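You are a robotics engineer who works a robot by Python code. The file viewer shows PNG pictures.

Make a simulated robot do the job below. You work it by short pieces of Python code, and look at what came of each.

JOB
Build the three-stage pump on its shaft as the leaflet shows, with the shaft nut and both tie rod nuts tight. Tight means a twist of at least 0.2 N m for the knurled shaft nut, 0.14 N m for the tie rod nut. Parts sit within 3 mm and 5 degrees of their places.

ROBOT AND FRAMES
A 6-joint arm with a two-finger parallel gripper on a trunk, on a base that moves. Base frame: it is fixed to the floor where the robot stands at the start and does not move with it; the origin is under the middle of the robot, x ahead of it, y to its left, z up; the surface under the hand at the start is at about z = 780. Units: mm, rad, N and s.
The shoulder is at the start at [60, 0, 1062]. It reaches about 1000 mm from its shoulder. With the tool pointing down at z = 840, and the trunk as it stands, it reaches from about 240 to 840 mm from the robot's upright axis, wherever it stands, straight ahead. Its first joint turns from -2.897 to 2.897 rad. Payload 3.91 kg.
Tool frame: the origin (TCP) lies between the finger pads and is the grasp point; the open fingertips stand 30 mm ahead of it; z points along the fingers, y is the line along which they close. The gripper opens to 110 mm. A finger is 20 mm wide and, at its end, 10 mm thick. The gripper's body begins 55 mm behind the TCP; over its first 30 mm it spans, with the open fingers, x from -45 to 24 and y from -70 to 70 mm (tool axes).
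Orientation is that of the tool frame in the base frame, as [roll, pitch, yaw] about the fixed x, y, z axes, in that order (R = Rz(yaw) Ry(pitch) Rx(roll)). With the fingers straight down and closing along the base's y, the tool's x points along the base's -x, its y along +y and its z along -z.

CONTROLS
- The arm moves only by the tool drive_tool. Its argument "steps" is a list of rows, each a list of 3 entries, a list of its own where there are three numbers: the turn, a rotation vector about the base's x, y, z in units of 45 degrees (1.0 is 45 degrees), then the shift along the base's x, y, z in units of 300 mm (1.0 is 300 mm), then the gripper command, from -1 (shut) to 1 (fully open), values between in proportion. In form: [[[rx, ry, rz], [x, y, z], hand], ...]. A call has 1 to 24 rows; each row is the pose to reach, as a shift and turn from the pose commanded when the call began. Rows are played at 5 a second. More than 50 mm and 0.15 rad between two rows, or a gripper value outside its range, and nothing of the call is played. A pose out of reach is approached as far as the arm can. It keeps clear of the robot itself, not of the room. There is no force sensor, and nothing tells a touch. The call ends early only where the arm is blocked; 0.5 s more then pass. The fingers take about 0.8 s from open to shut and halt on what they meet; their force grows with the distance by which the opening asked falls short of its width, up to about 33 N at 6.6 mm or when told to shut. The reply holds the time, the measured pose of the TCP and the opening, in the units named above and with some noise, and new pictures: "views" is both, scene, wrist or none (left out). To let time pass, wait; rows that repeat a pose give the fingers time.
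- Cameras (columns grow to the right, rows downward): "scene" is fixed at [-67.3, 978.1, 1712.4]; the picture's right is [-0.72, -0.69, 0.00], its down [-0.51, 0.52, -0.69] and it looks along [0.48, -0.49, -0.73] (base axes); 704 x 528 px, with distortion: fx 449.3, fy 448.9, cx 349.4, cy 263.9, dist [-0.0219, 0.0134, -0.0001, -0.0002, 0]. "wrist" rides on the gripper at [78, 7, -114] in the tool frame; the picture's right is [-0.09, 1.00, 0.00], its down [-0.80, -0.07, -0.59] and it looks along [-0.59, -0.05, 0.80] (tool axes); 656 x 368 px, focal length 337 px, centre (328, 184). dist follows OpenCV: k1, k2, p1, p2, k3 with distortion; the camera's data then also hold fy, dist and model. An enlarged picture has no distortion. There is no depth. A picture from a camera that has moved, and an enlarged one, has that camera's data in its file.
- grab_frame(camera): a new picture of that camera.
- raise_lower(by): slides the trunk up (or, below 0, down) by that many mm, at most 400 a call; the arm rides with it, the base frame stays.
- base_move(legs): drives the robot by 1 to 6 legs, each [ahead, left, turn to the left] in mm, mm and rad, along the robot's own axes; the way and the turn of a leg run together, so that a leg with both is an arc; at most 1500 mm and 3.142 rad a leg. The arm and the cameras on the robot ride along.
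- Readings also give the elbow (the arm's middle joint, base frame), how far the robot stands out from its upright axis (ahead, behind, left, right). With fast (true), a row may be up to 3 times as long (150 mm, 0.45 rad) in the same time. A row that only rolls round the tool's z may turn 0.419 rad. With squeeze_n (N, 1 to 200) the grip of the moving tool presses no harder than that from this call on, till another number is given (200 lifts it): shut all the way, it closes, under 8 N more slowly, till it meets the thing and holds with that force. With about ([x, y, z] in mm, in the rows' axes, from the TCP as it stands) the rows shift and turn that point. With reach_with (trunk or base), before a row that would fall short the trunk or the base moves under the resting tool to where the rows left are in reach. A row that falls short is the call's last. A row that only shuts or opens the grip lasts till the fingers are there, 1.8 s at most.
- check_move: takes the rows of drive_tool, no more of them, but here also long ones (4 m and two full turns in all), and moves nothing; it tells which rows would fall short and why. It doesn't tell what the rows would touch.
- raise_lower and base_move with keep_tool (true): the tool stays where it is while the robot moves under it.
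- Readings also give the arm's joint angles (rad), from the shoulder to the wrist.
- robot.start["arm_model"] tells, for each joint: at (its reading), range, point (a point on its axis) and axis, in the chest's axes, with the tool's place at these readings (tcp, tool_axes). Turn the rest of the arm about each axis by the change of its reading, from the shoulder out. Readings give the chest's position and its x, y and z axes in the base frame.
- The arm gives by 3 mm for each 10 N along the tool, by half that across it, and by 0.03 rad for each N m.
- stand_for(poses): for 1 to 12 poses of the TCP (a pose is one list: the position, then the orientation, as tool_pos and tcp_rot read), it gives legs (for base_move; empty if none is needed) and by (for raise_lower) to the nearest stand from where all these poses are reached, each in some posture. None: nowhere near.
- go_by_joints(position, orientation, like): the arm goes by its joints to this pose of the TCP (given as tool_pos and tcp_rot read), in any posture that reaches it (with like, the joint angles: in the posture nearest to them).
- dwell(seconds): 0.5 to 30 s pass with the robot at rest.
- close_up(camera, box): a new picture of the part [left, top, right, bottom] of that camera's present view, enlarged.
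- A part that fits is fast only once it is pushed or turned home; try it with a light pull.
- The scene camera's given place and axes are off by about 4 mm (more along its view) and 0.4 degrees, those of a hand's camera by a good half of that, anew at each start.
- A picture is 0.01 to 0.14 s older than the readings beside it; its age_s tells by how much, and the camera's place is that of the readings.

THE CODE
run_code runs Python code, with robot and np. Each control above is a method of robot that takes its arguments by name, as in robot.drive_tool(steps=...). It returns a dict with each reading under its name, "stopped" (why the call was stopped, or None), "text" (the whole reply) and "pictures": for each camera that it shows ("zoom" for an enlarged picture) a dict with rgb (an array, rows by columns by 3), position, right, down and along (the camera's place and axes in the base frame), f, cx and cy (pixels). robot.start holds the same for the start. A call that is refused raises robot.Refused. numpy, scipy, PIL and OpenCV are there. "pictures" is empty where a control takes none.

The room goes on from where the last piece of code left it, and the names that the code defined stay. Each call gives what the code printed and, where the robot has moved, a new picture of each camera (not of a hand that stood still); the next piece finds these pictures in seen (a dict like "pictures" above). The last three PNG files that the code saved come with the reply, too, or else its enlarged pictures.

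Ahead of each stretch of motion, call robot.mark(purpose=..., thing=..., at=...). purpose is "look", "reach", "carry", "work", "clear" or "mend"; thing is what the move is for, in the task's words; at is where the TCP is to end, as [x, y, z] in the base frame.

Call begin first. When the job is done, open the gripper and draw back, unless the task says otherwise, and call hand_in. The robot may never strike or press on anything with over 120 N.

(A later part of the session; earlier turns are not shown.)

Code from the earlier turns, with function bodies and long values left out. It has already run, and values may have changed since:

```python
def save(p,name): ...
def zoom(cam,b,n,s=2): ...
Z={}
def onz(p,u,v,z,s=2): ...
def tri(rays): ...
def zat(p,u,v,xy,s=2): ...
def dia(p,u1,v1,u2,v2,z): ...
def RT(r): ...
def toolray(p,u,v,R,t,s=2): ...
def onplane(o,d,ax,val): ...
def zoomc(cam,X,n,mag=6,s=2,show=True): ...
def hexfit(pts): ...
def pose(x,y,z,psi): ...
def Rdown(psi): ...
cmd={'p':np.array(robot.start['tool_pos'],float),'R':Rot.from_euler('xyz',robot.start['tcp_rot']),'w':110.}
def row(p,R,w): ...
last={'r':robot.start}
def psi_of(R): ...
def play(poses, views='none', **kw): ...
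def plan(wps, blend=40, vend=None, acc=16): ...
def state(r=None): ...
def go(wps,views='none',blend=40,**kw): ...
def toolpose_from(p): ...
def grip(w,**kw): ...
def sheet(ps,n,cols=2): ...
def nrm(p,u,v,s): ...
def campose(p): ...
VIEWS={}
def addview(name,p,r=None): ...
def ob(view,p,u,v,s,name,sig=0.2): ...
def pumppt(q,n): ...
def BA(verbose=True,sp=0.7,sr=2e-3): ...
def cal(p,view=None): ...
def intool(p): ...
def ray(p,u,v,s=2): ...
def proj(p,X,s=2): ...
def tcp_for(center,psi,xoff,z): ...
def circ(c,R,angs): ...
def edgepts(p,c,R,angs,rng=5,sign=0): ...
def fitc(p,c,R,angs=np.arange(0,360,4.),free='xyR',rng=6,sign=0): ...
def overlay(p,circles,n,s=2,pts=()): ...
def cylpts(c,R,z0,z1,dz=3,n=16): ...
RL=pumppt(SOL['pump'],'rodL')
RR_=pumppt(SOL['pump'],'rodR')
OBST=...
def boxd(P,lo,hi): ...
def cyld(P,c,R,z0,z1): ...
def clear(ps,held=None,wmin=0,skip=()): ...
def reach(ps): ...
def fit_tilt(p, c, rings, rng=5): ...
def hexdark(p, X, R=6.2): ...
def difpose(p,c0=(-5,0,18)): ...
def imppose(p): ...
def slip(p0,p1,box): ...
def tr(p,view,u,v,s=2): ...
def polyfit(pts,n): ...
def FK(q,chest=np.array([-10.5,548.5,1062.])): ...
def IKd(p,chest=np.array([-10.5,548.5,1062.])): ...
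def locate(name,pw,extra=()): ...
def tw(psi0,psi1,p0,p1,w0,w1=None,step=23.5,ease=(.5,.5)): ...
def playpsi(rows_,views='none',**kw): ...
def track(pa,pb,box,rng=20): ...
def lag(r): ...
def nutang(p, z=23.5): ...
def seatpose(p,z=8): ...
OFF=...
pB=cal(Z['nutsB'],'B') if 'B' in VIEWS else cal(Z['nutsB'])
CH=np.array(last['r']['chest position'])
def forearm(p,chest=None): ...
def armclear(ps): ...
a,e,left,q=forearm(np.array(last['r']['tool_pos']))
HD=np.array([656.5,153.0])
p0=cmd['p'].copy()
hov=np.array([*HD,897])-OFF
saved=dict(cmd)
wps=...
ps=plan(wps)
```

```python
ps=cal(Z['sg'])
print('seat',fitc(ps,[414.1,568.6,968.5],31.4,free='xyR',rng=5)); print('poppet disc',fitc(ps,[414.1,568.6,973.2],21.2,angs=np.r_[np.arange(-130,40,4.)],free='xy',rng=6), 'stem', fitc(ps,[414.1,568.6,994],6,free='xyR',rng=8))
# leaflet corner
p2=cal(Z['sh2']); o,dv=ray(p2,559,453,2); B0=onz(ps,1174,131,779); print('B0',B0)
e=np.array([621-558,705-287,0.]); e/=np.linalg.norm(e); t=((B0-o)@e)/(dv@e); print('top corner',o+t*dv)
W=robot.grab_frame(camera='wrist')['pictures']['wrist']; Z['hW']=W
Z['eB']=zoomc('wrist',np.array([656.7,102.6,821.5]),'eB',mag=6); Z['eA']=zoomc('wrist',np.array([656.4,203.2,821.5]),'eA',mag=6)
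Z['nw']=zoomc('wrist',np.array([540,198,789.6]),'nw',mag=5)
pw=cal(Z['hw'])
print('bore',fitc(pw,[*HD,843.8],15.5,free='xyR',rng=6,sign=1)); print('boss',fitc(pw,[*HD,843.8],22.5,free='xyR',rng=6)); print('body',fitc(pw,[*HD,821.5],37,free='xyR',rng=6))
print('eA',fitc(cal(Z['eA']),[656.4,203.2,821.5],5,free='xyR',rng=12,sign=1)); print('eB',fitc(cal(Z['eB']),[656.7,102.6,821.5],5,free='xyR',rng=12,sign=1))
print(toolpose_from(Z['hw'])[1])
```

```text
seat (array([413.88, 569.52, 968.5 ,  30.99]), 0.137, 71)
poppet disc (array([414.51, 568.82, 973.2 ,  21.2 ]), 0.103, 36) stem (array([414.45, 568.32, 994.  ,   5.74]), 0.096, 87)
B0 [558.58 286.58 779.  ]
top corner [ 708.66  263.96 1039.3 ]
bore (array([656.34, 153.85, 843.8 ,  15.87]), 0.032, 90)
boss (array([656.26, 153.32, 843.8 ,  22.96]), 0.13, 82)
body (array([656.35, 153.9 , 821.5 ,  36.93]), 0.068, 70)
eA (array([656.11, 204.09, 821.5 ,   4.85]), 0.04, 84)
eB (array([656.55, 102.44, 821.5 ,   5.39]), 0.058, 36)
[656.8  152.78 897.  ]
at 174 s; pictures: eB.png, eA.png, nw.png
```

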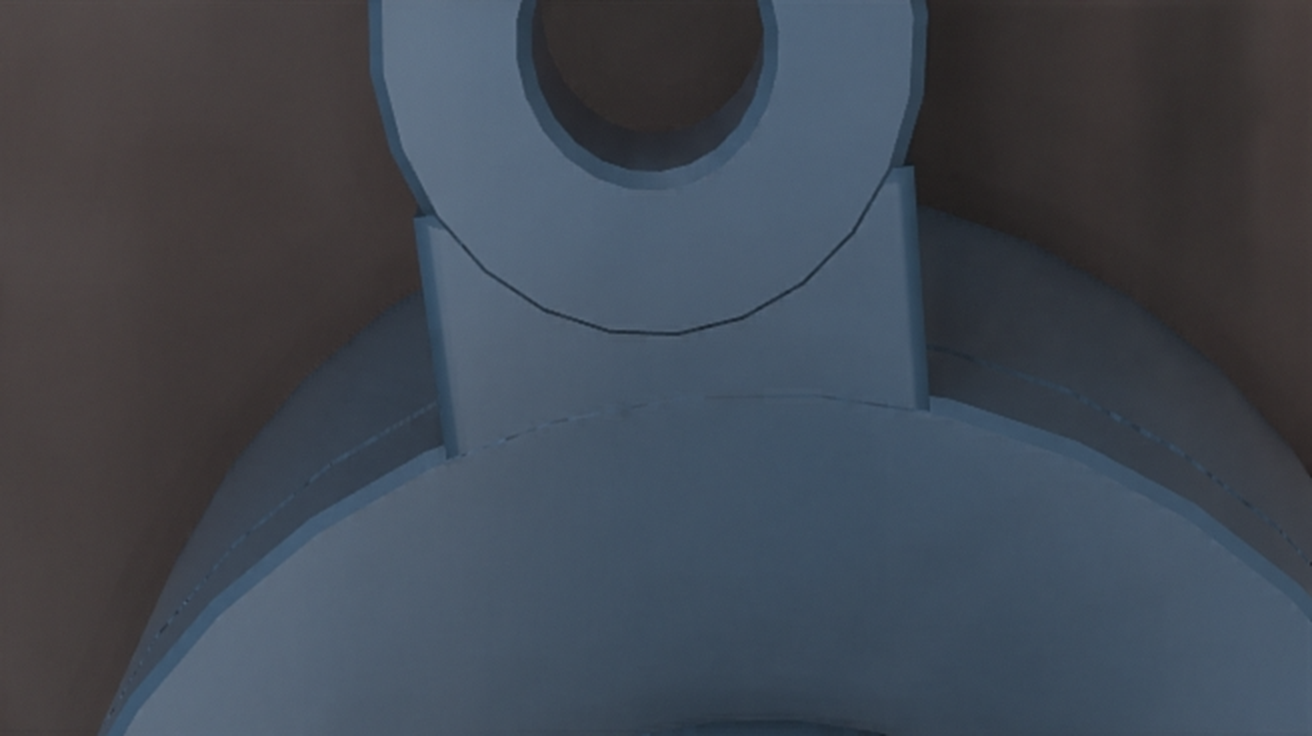

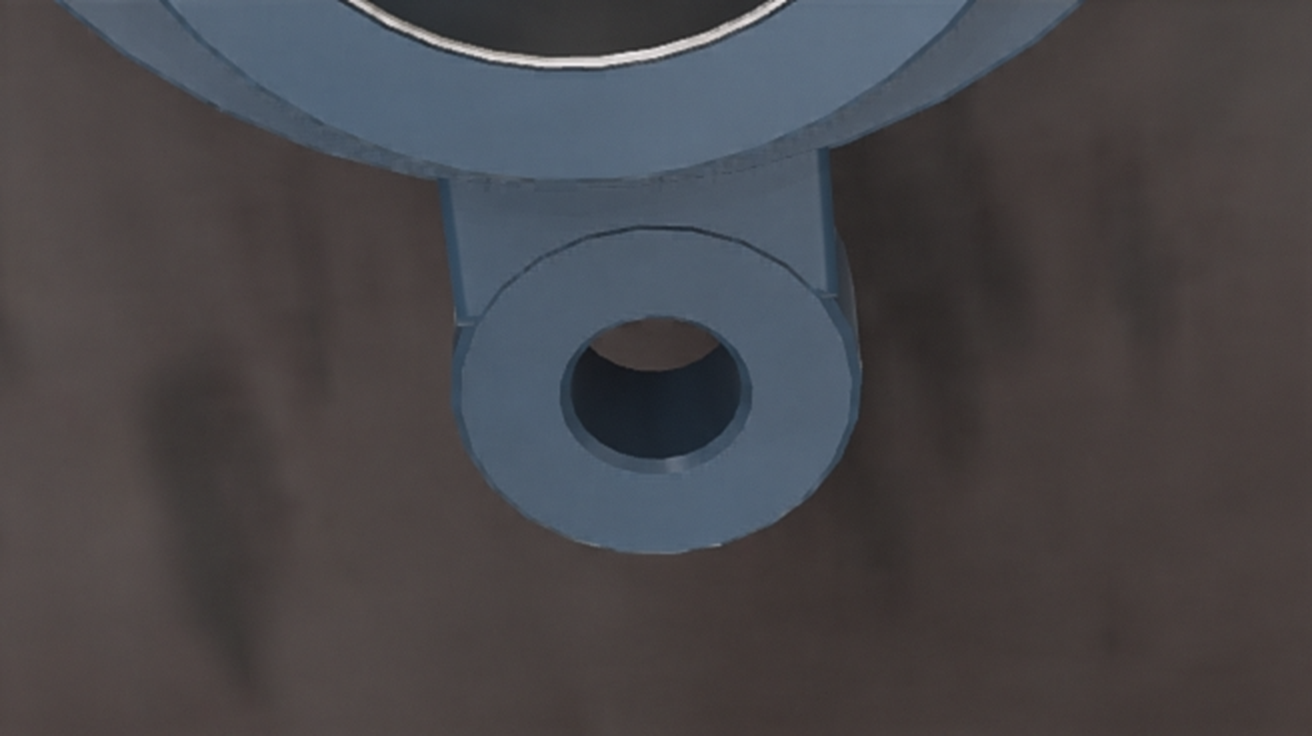

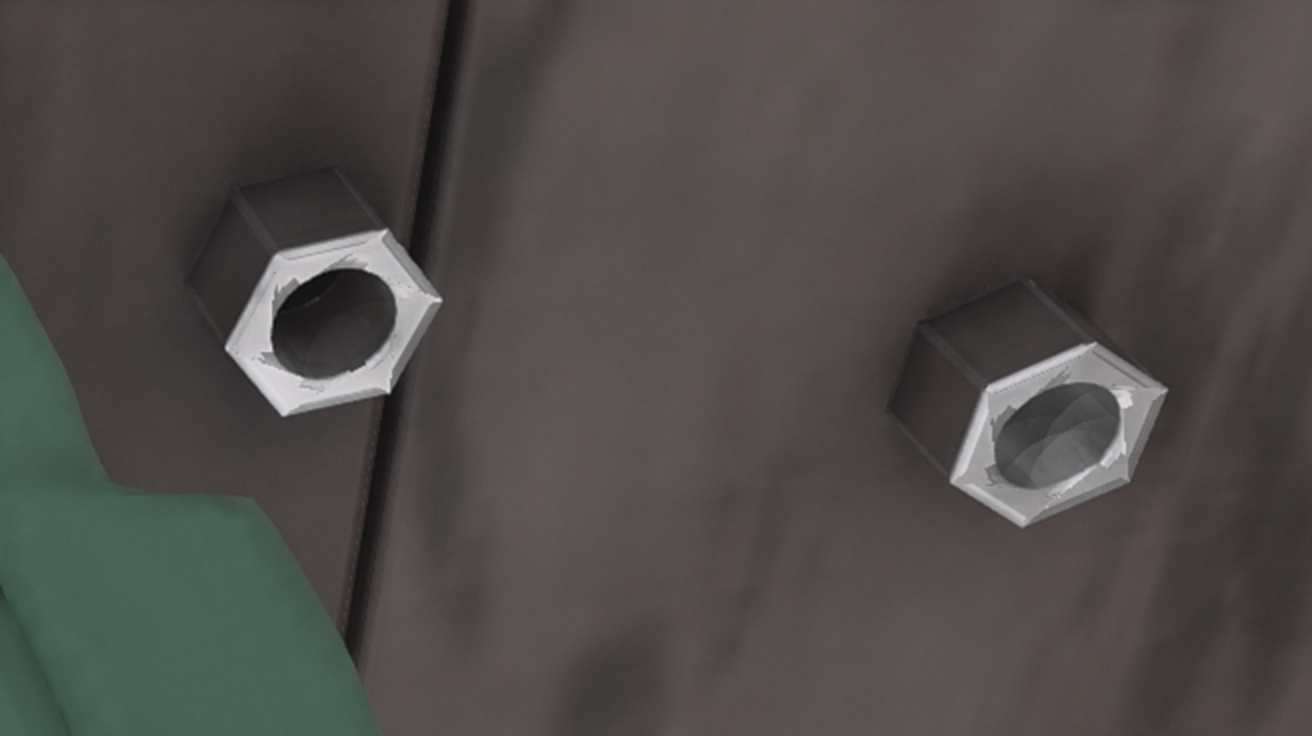

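```python
pn=cal(Z['nw'])
for pts in ([(277,252),(386,229),(443,300),(390,393),(285,416),(225,347)],[(986,389),(1094,342),(1168,391),(1131,481),(1024,528),(949,483)]):
    print(hexfit([onz(pn,u,v,789.6) for u,v in pts]))
for top,bot in (((277,252),(236,187)),((386,229),(336,166)),((225,347),(185,280)),((986,389),(921,320)),((1094,342),(1027,279)),((949,483),(886,410))):
    X=onz(pn,*top,789.6); print(zat(pn,*bot,X[:2]),end=' ')
robot.mark(purpose='reach',thing='head',at=[656.4,153.8,854.5])
r=go([dict(p=cmd['p']+[0,0.6,-42],w=58,v=22)])
r=grip(0,squeeze_n=200)
Z['hg']=zoomc('wrist',np.array([*HD,830]),'hg',mag=1.6)
Z['hgs']=zoomc('scene',np.array([670,190,930]),'hgs',mag=4)
```

```text
(array([564.32, 192.03]), np.float64(7.62), np.float64(9.3), np.float64(0.18))
(array([510.28, 205.99]), np.float64(7.64), np.float64(25.4), np.float64(0.18))
[568.94 185.9  778.92] [561.81 185.   778.69] [571.75 193.12 778.8 ] [516.39 201.39 778.79] [509.74 198.34 779.41] [517.07 209.02 778.55] 3 rows
t 175.5 pos [655.7, 156.9, 854.0] err [-1.1  4.7  1.4] psi 89.93 roterr(mrad) [ 5.    3.59 -1.19] w 57.9 J [0.485, 1.162, 0.0, 0.606, 0.002, 1.375, -2.054] base [-11.2, 547.5, 0.009] chest [-9.8, 547.3, 964.1]
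grip 45.6 t 177.2
at 177 s; pictures: scene, wrist, hg.png, hgs.png
```

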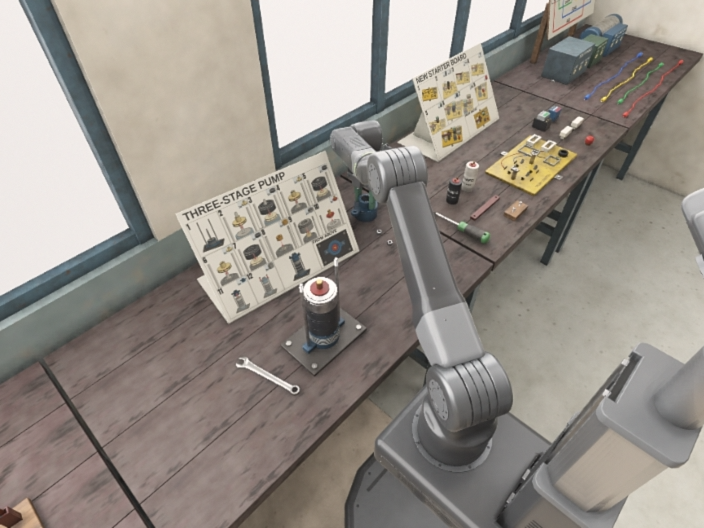

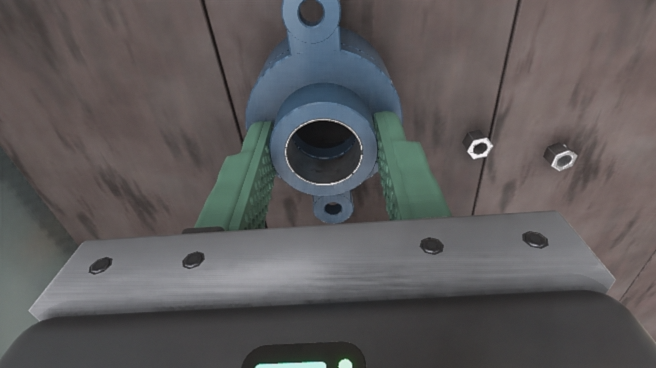

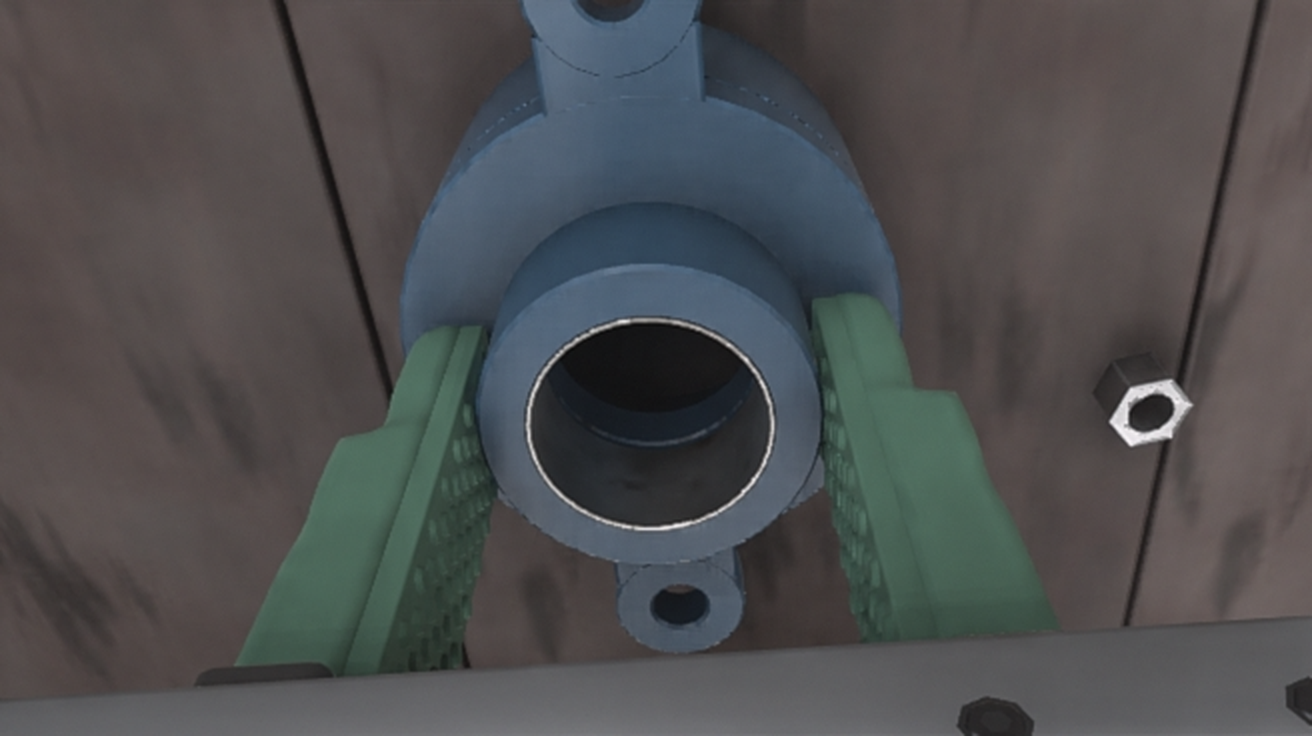

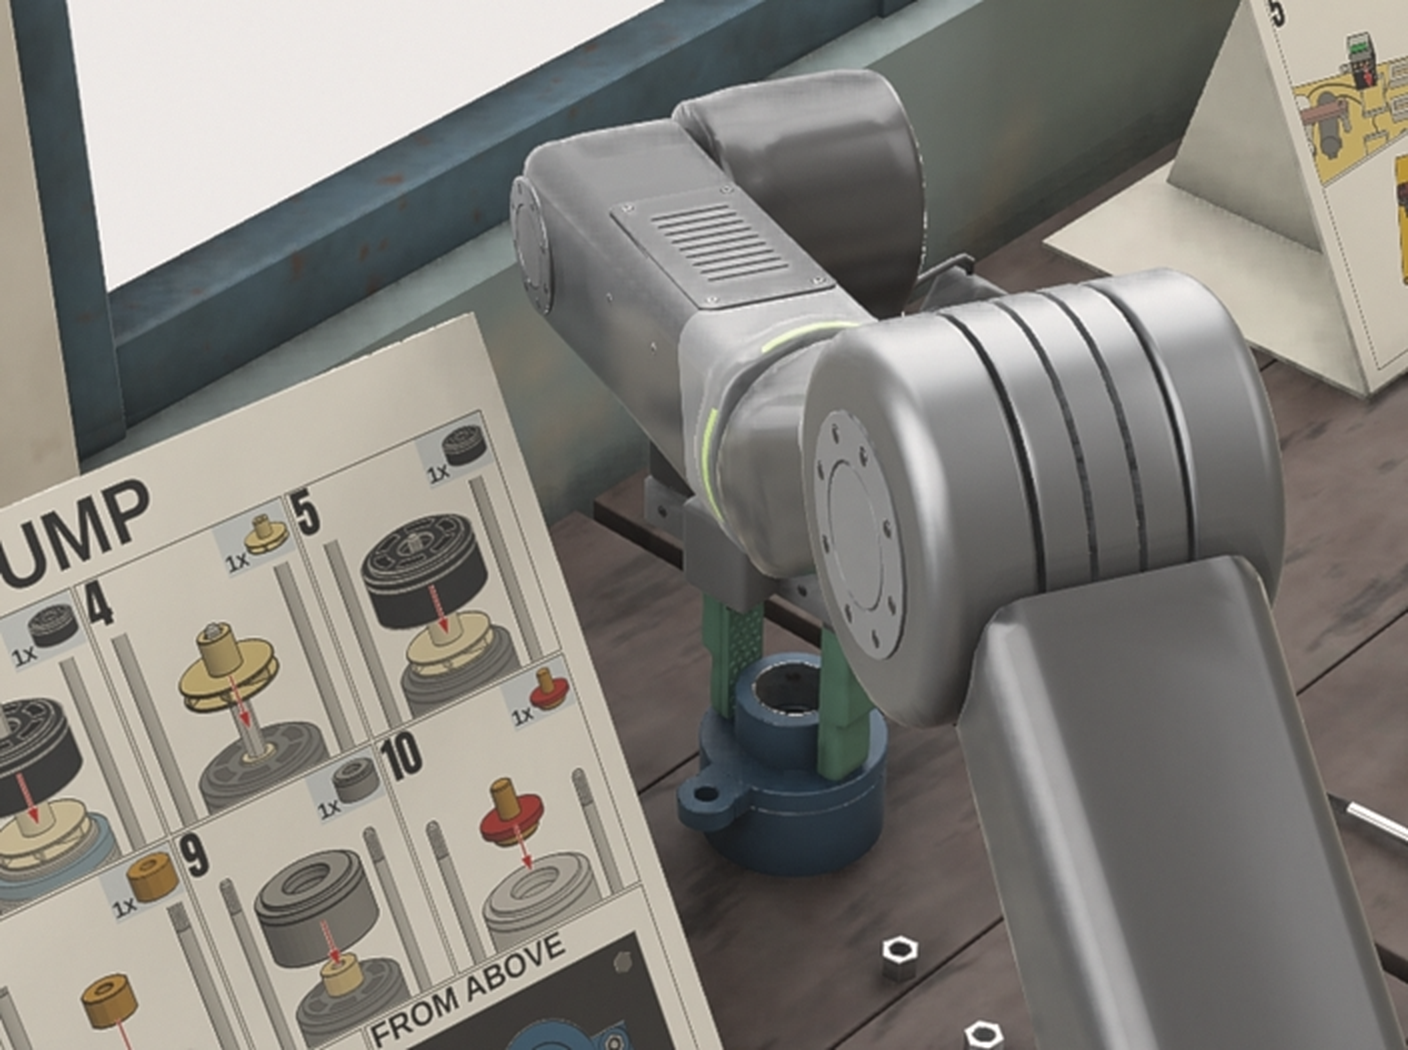

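```python
def headmeas(n,show=False):
    f=robot.grab_frame(camera='wrist')['pictures']['wrist']; R,t=toolpose_from(f)
    a=zoomc('wrist',R.apply([-48,0,33])+t,n+'A',mag=5,show=show); b=zoomc('wrist',R.apply([52,0,33])+t,n+'B',mag=5,show=show); c=zoomc('wrist',R.apply([2,0,11])+t,n+'C',mag=3,show=False)
    Z[n+'A'],Z[n+'B'],Z[n+'C']=a,b,c
    A=fitc(intool(a),[-48,0,33],10.6,angs=np.arange(0,360,3.),free='xyR',rng=14)[0]; A2=fitc(intool(a),A[:3],4.85,free='xyR',rng=6,sign=1)
    B=fitc(intool(b),[52,0,33],4.85,free='xyR',rng=16,sign=1)
    C=fitc(intool(c),[2,0,10.7],15.87,free='xyR',rng=10,sign=1)
    print('A',A,A2,'\nB',B,'\nC',C)
    return A2[0],B[0],C[0]
A,B,C=headmeas('h0',True)
overlay(intool(Z['h0A']),[A],'h0A'); overlay(intool(Z['h0B']),[B],'h0B'); overlay(intool(Z['h0C']),[C],'h0C')
```

```text
A [-48.63   0.2   33.    11.  ] (array([-48.03,   0.24,  33.  ,   4.79]), 0.018, 90) 
B (array([53.17, -0.43, 33.  ,  5.13]), 0.058, 53) 
C (array([ 1.84, -0.08, 10.7 , 16.01]), 0.056, 90)
at 177 s; pictures: h0A.png, h0B.png, h0C.png
```

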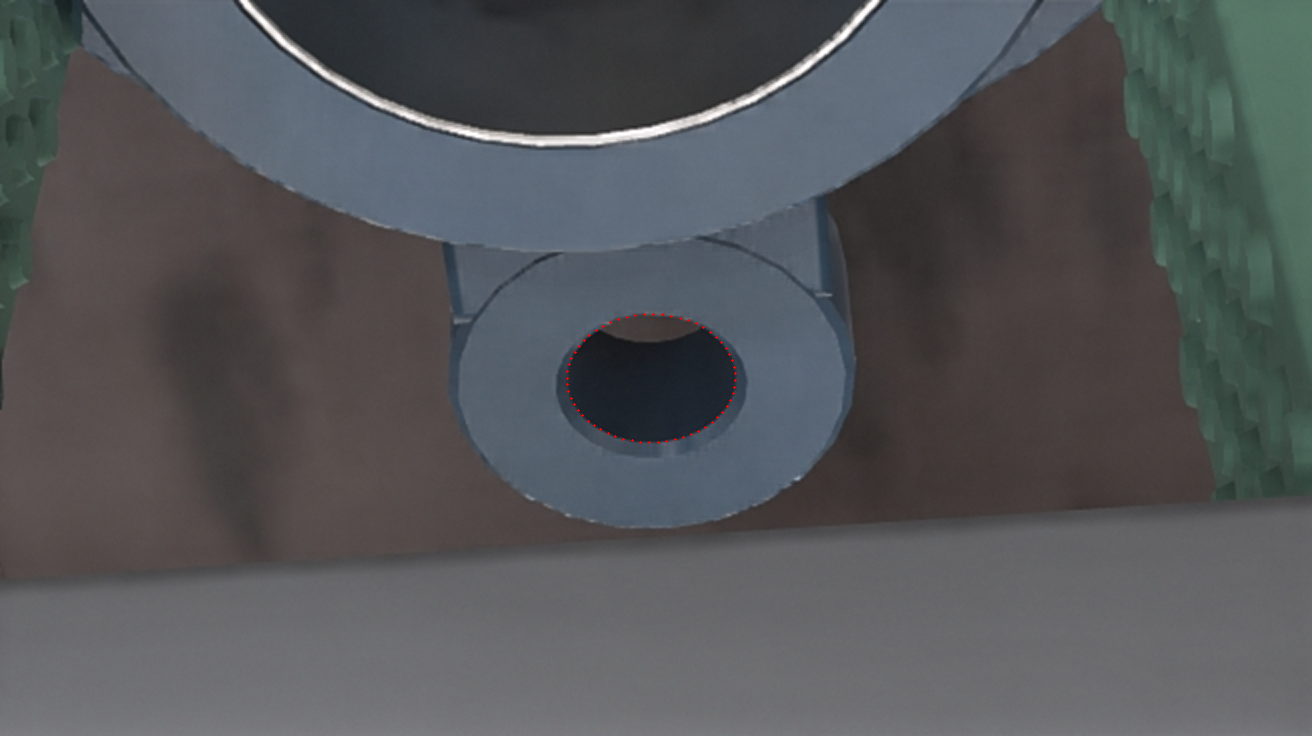

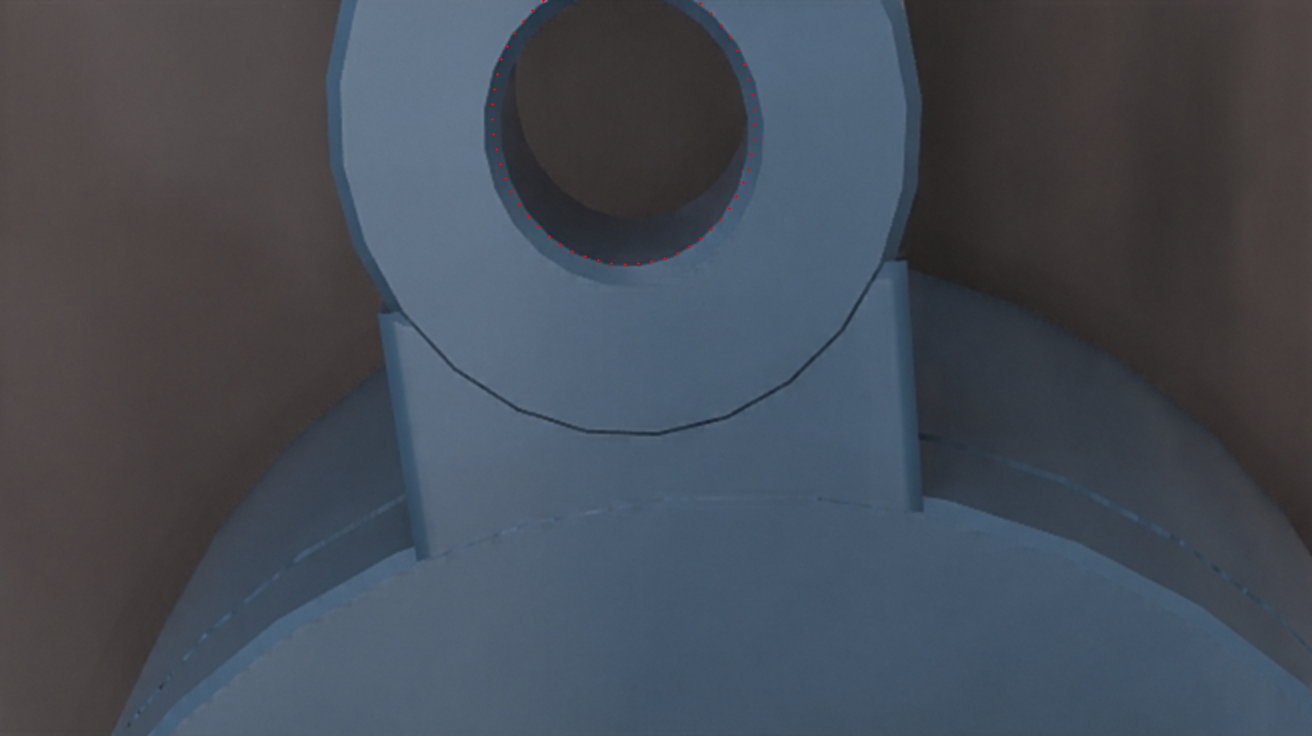

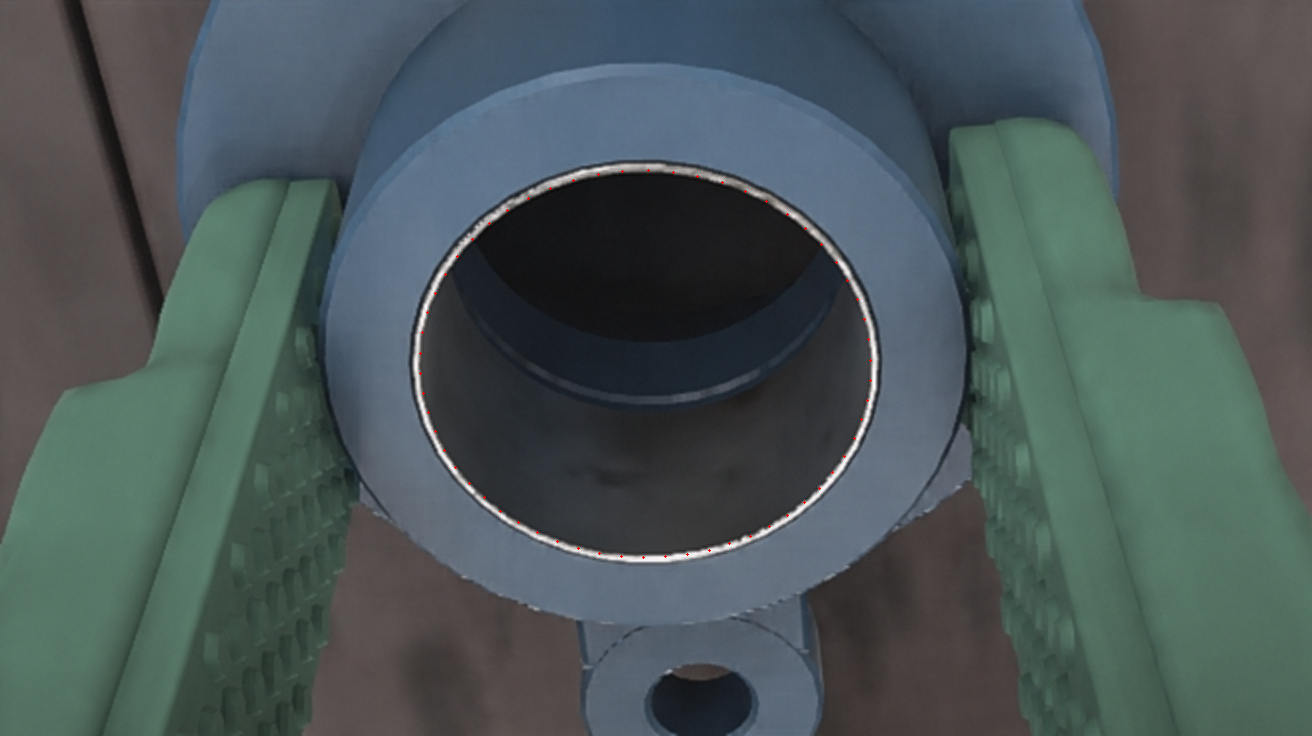

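```python
p0=cmd['p'].copy(); psiH=89.9
hov=tcp_for([414.3,567.5],psiH,3.2,1071)-OFF; print(hov)
wps=[dict(p=p0+[-4,-4,110],b=70),dict(p=[500,380,1140],b=120),dict(p=hov+[0,0,72],psi=psiH,b=35),dict(p=hov,v=18)]
ps=plan(wps); print(len(ps)); clear(ps,held=([3.2,0],38,8,75),wmin=46,skip=('shaft',)); clear(ps[:-6],held=([3.2,0],62,30,41),wmin=46,skip=('shaft',)); armclear(ps)
for p,R,w in ps: print(p.round(),end=' ')
robot.mark(purpose='carry',thing='head',at=(hov+OFF+[0,0,-32]).tolist())
r=go(wps)
Z['hs1']=zoomc('scene',np.array([414.1,568.6,1030]),'hs1',mag=5)
A,B,C=headmeas('h1',True)
```

```text
[ 414.61  569.3  1068.6 ]
20
{('rodL', 'held'): (8.1, [414.0, 571.0, 1071.0]), ('rodR', 'held'): (8.0, [414.0, 571.0, 1071.0])}
{('leaflet', 'held'): (18.1, [610.0, 214.0, 1015.0])}
forearm axis to leaflet (np.float64(62.8), array([656., 152., 866.]), array([ 705.,  265., 1048.]))
[656. 152. 866.] [655. 151. 894.] [652. 152. 935.] [640. 168. 974.] [ 620.  198. 1000.] [ 600.  229. 1024.] [ 579.  259. 1048.] [ 559.  290. 1071.] [ 539.  322. 1095.] [ 518.  356. 1114.] [ 498.  392. 1128.] [ 478.  430. 1137.] [ 459.  470. 1140.] [ 441.  510. 1140.] [ 426.  544. 1140.] [ 418.  563. 1130.] [ 415.  569. 1114.] [ 415.  569. 1097.] [ 415.  569. 1080.] [ 415.  569. 1069.] 20 rows
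t 182.4 pos [415.4, 569.9, 1070.2] err [0.79 0.6  1.6 ] psi 89.93 roterr(mrad) [3.01 3.59 0.55] w 45.6 J [-0.237, 0.152, 0.0, 1.618, 0.002, 1.372, -1.33] base [-11.2, 547.5, 0.009] chest [-10.4, 548.3, 962.3]
A [-48.65   0.17  33.    11.01] (array([-48.63,   0.19,  33.  ,   5.4 ]), 0.022, 86) 
B (array([52.85, -0.49, 33.  ,  4.88]), 0.037, 53) 
C (array([ 1.85, -0.1 , 10.7 , 16.03]), 0.042, 79)
at 182 s; pictures: scene, wrist, hs1.png, h1A.png, h1B.png
```

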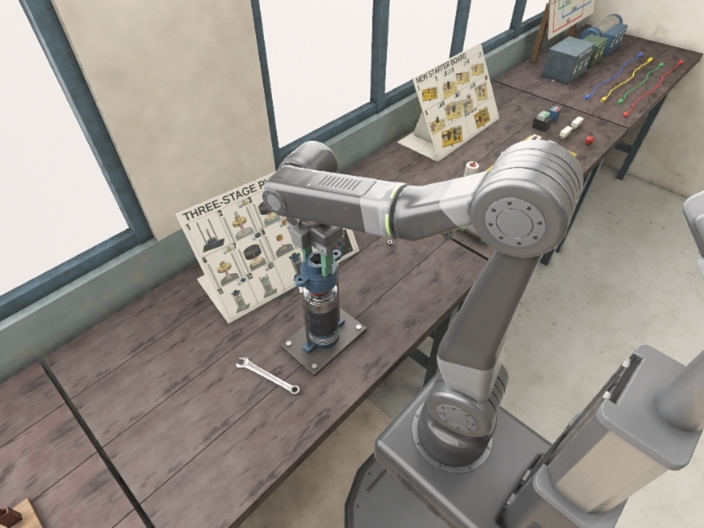

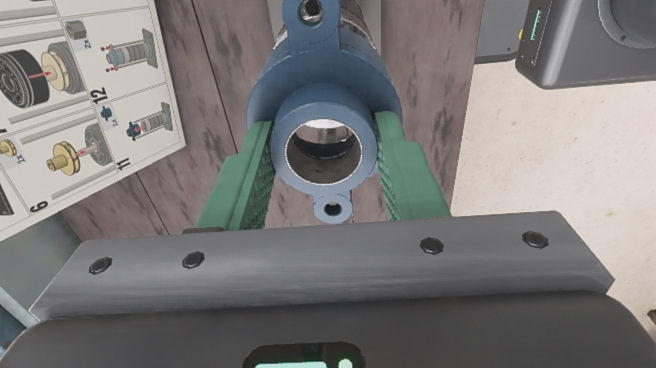

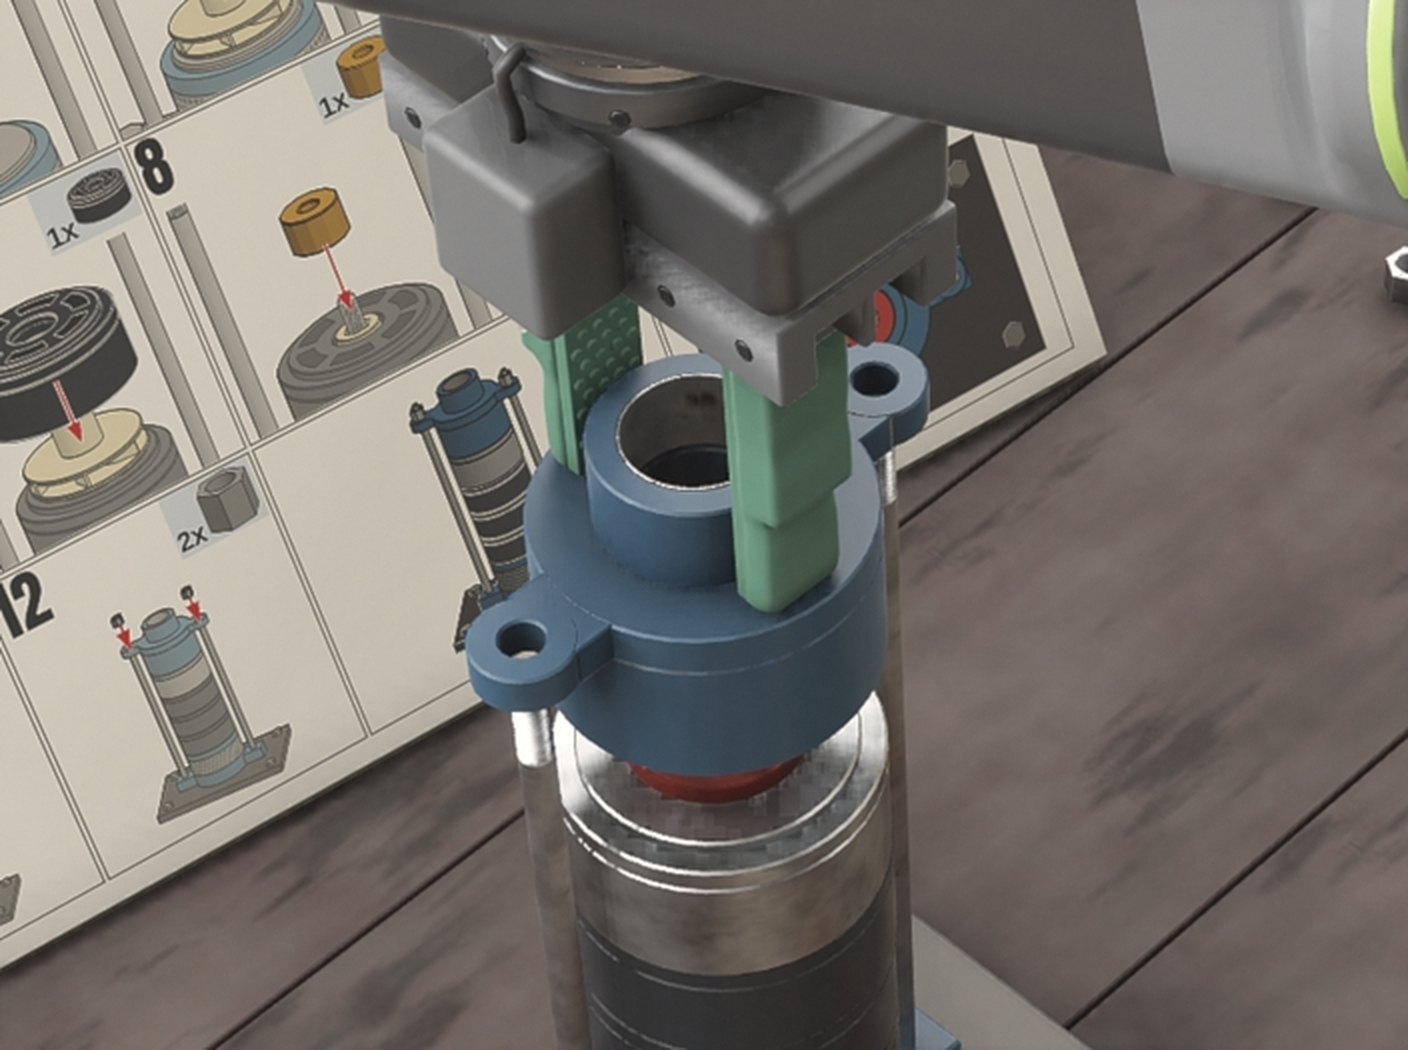

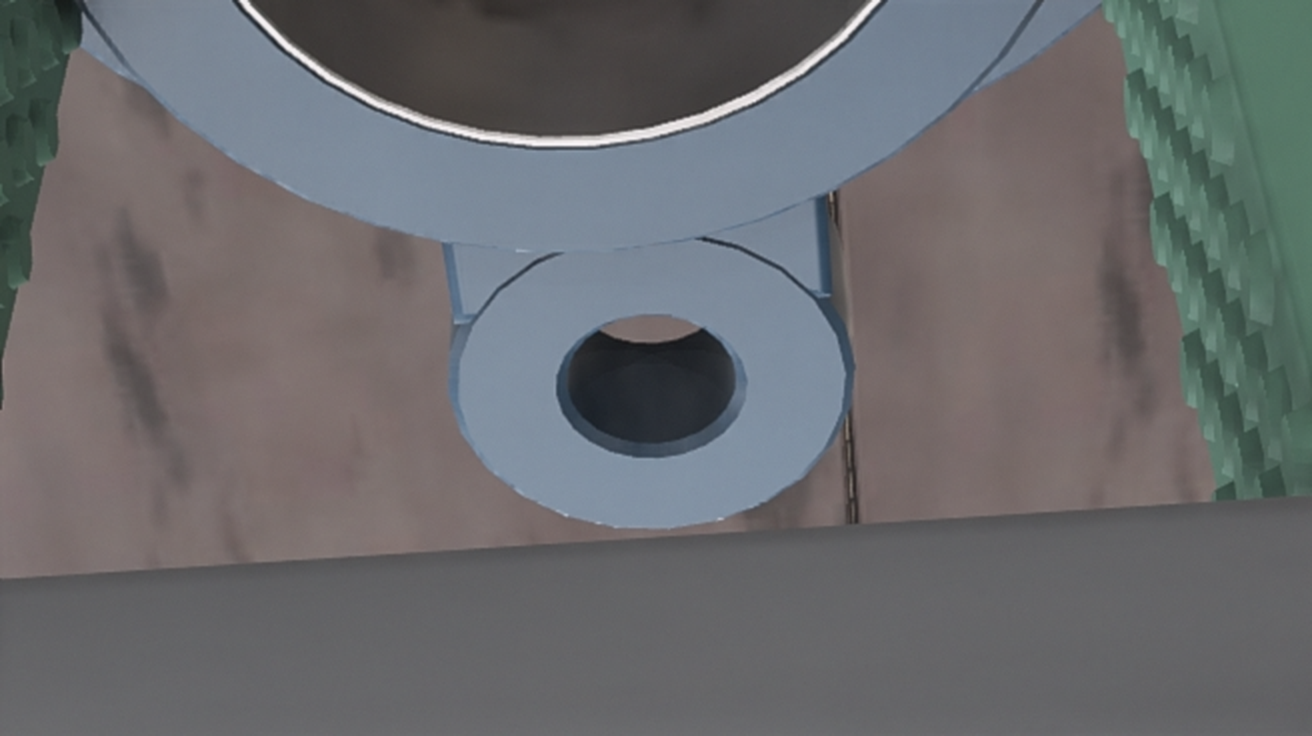

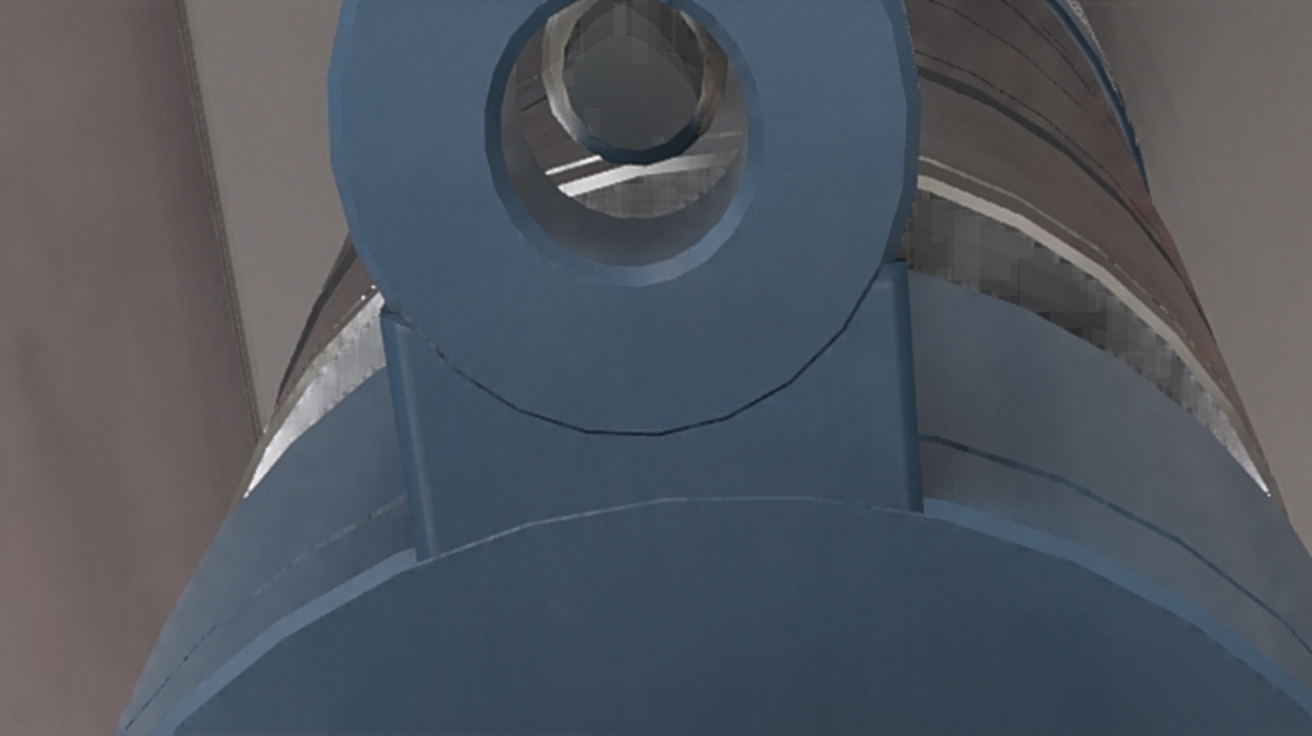

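```python
tb=intool(Z['h1B']); ta=intool(Z['h1A'])
for zt in (45,46.5): print('rodR tip tool',onz(tb,633,70,zt), fitc(tb,onz(tb,633,70,zt),3.1,free='xyR',rng=5))
eB=fitc(tb,[53.2,-.33,31.1],5.35,free='xyR',rng=5)[0]; eA=fitc(ta,[-46.7,.3,31.1],5.35,free='xyR',rng=5)[0]; print(eA,eB)
print(fitc(tb,[53.2,-.33,31.1],10.9,free='xyR',rng=5),fitc(ta,[-46.7,.3,31.1],10.9,free='xyR',rng=5))
Z['hs2']=zoomc('scene',np.array([414.1,575,1020]),'hs2',mag=6)
ps=cal(Z['hs2'])
sA=fitc(ps,[414.3,617.5,1039.5],5.35,free='xyR',rng=8); sB=fitc(ps,[414.3,517.5,1039.5],5.35,free='xyR',rng=8); print(sA,sB)
pg=cal(Z['sg']); print('rod tips',onz(pg,480,532,1024.3),onz(pg,898,221,1024.3))
overlay(ps,[sA[0],sB[0]],'hs2',pts=[[*RL[:2],1024.3],[*RR_[:2],1024.3]])
```

```text
rodR tip tool [53.13 -0.52 45.  ] (array([53.06, -0.53, 45.  ,  2.95]), 0.017, 69)
rodR tip tool [52.9 -0.6 46.5] (array([52.83, -0.62, 46.5 ,  2.98]), 0.018, 69)
[-47.     0.3   31.1    5.33] [52.99 -0.34 31.1   5.39]
(array([53.  , -0.34, 31.1 , 10.89]), 0.026, 50) (array([-47.01,   0.29,  31.1 ,  10.86]), 0.045, 75)
(array([ 413.51,  618.16, 1039.5 ,    4.8 ]), 0.074, 83) (array([ 414.34,  517.52, 1039.5 ,    5.18]), 0.045, 90)
rod tips [ 413.68  617.63 1024.3 ] [ 414.12  517.49 1024.3 ]
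at 182 s; pictures: hs2.png
```

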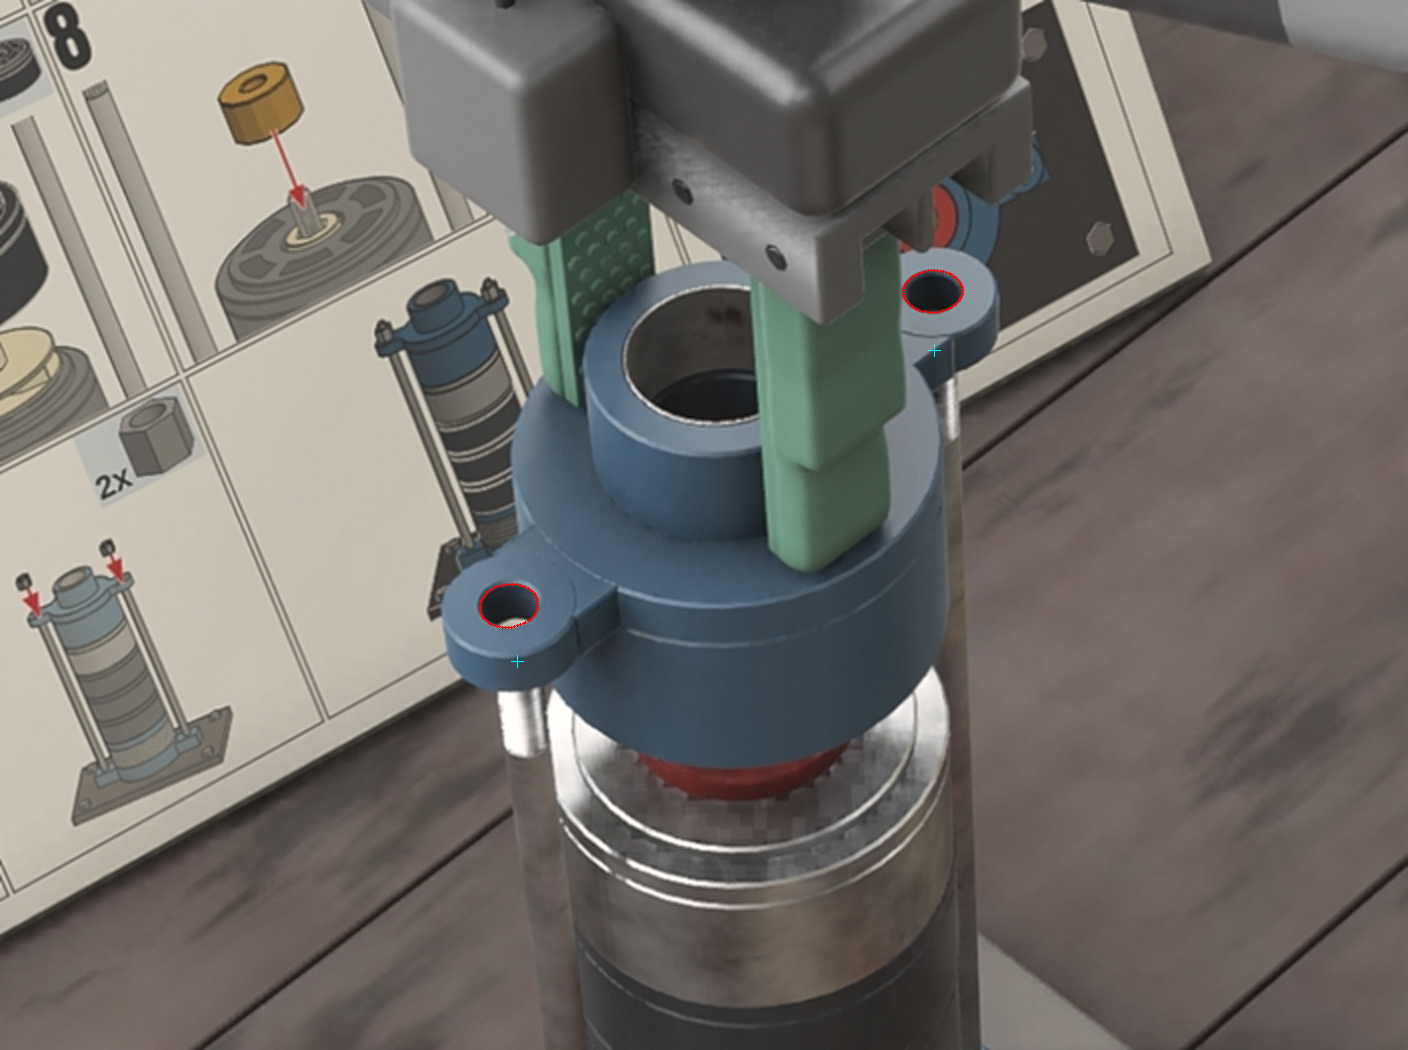

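```python
p0=cmd['p'].copy()
r=go([dict(p=p0+[0,0,-12],v=4,b=0),dict(p=p0+[0,0,-31.8],v=6)])
Z['hs3']=zoomc('scene',np.array([414.1,575,1000]),'hs3',mag=6)
A,B,C=headmeas('h2',True)
```

```text
7 rows
t 184.1 pos [412.7, 570.6, 1038.6] err [-1.91  1.3   1.8 ] psi 89.93 roterr(mrad) [3.01 4.59 0.55] w 45.6 J [-0.237, 0.182, 0.0, 1.677, 0.003, 1.283, -1.33] base [-11.2, 547.5, 0.009] chest [-10.4, 548.4, 962.3]
A [-48.74   0.15  33.    11.02] (array([-48.65,   0.18,  33.  ,   5.42]), 0.026, 73) 
B (array([52.66, -0.45, 33.  ,  5.45]), 0.01, 53) 
C (array([ 1.82, -0.1 , 10.7 , 16.02]), 0.04, 90)
at 184 s; pictures: scene, wrist, hs3.png, h2A.png, h2B.png
```

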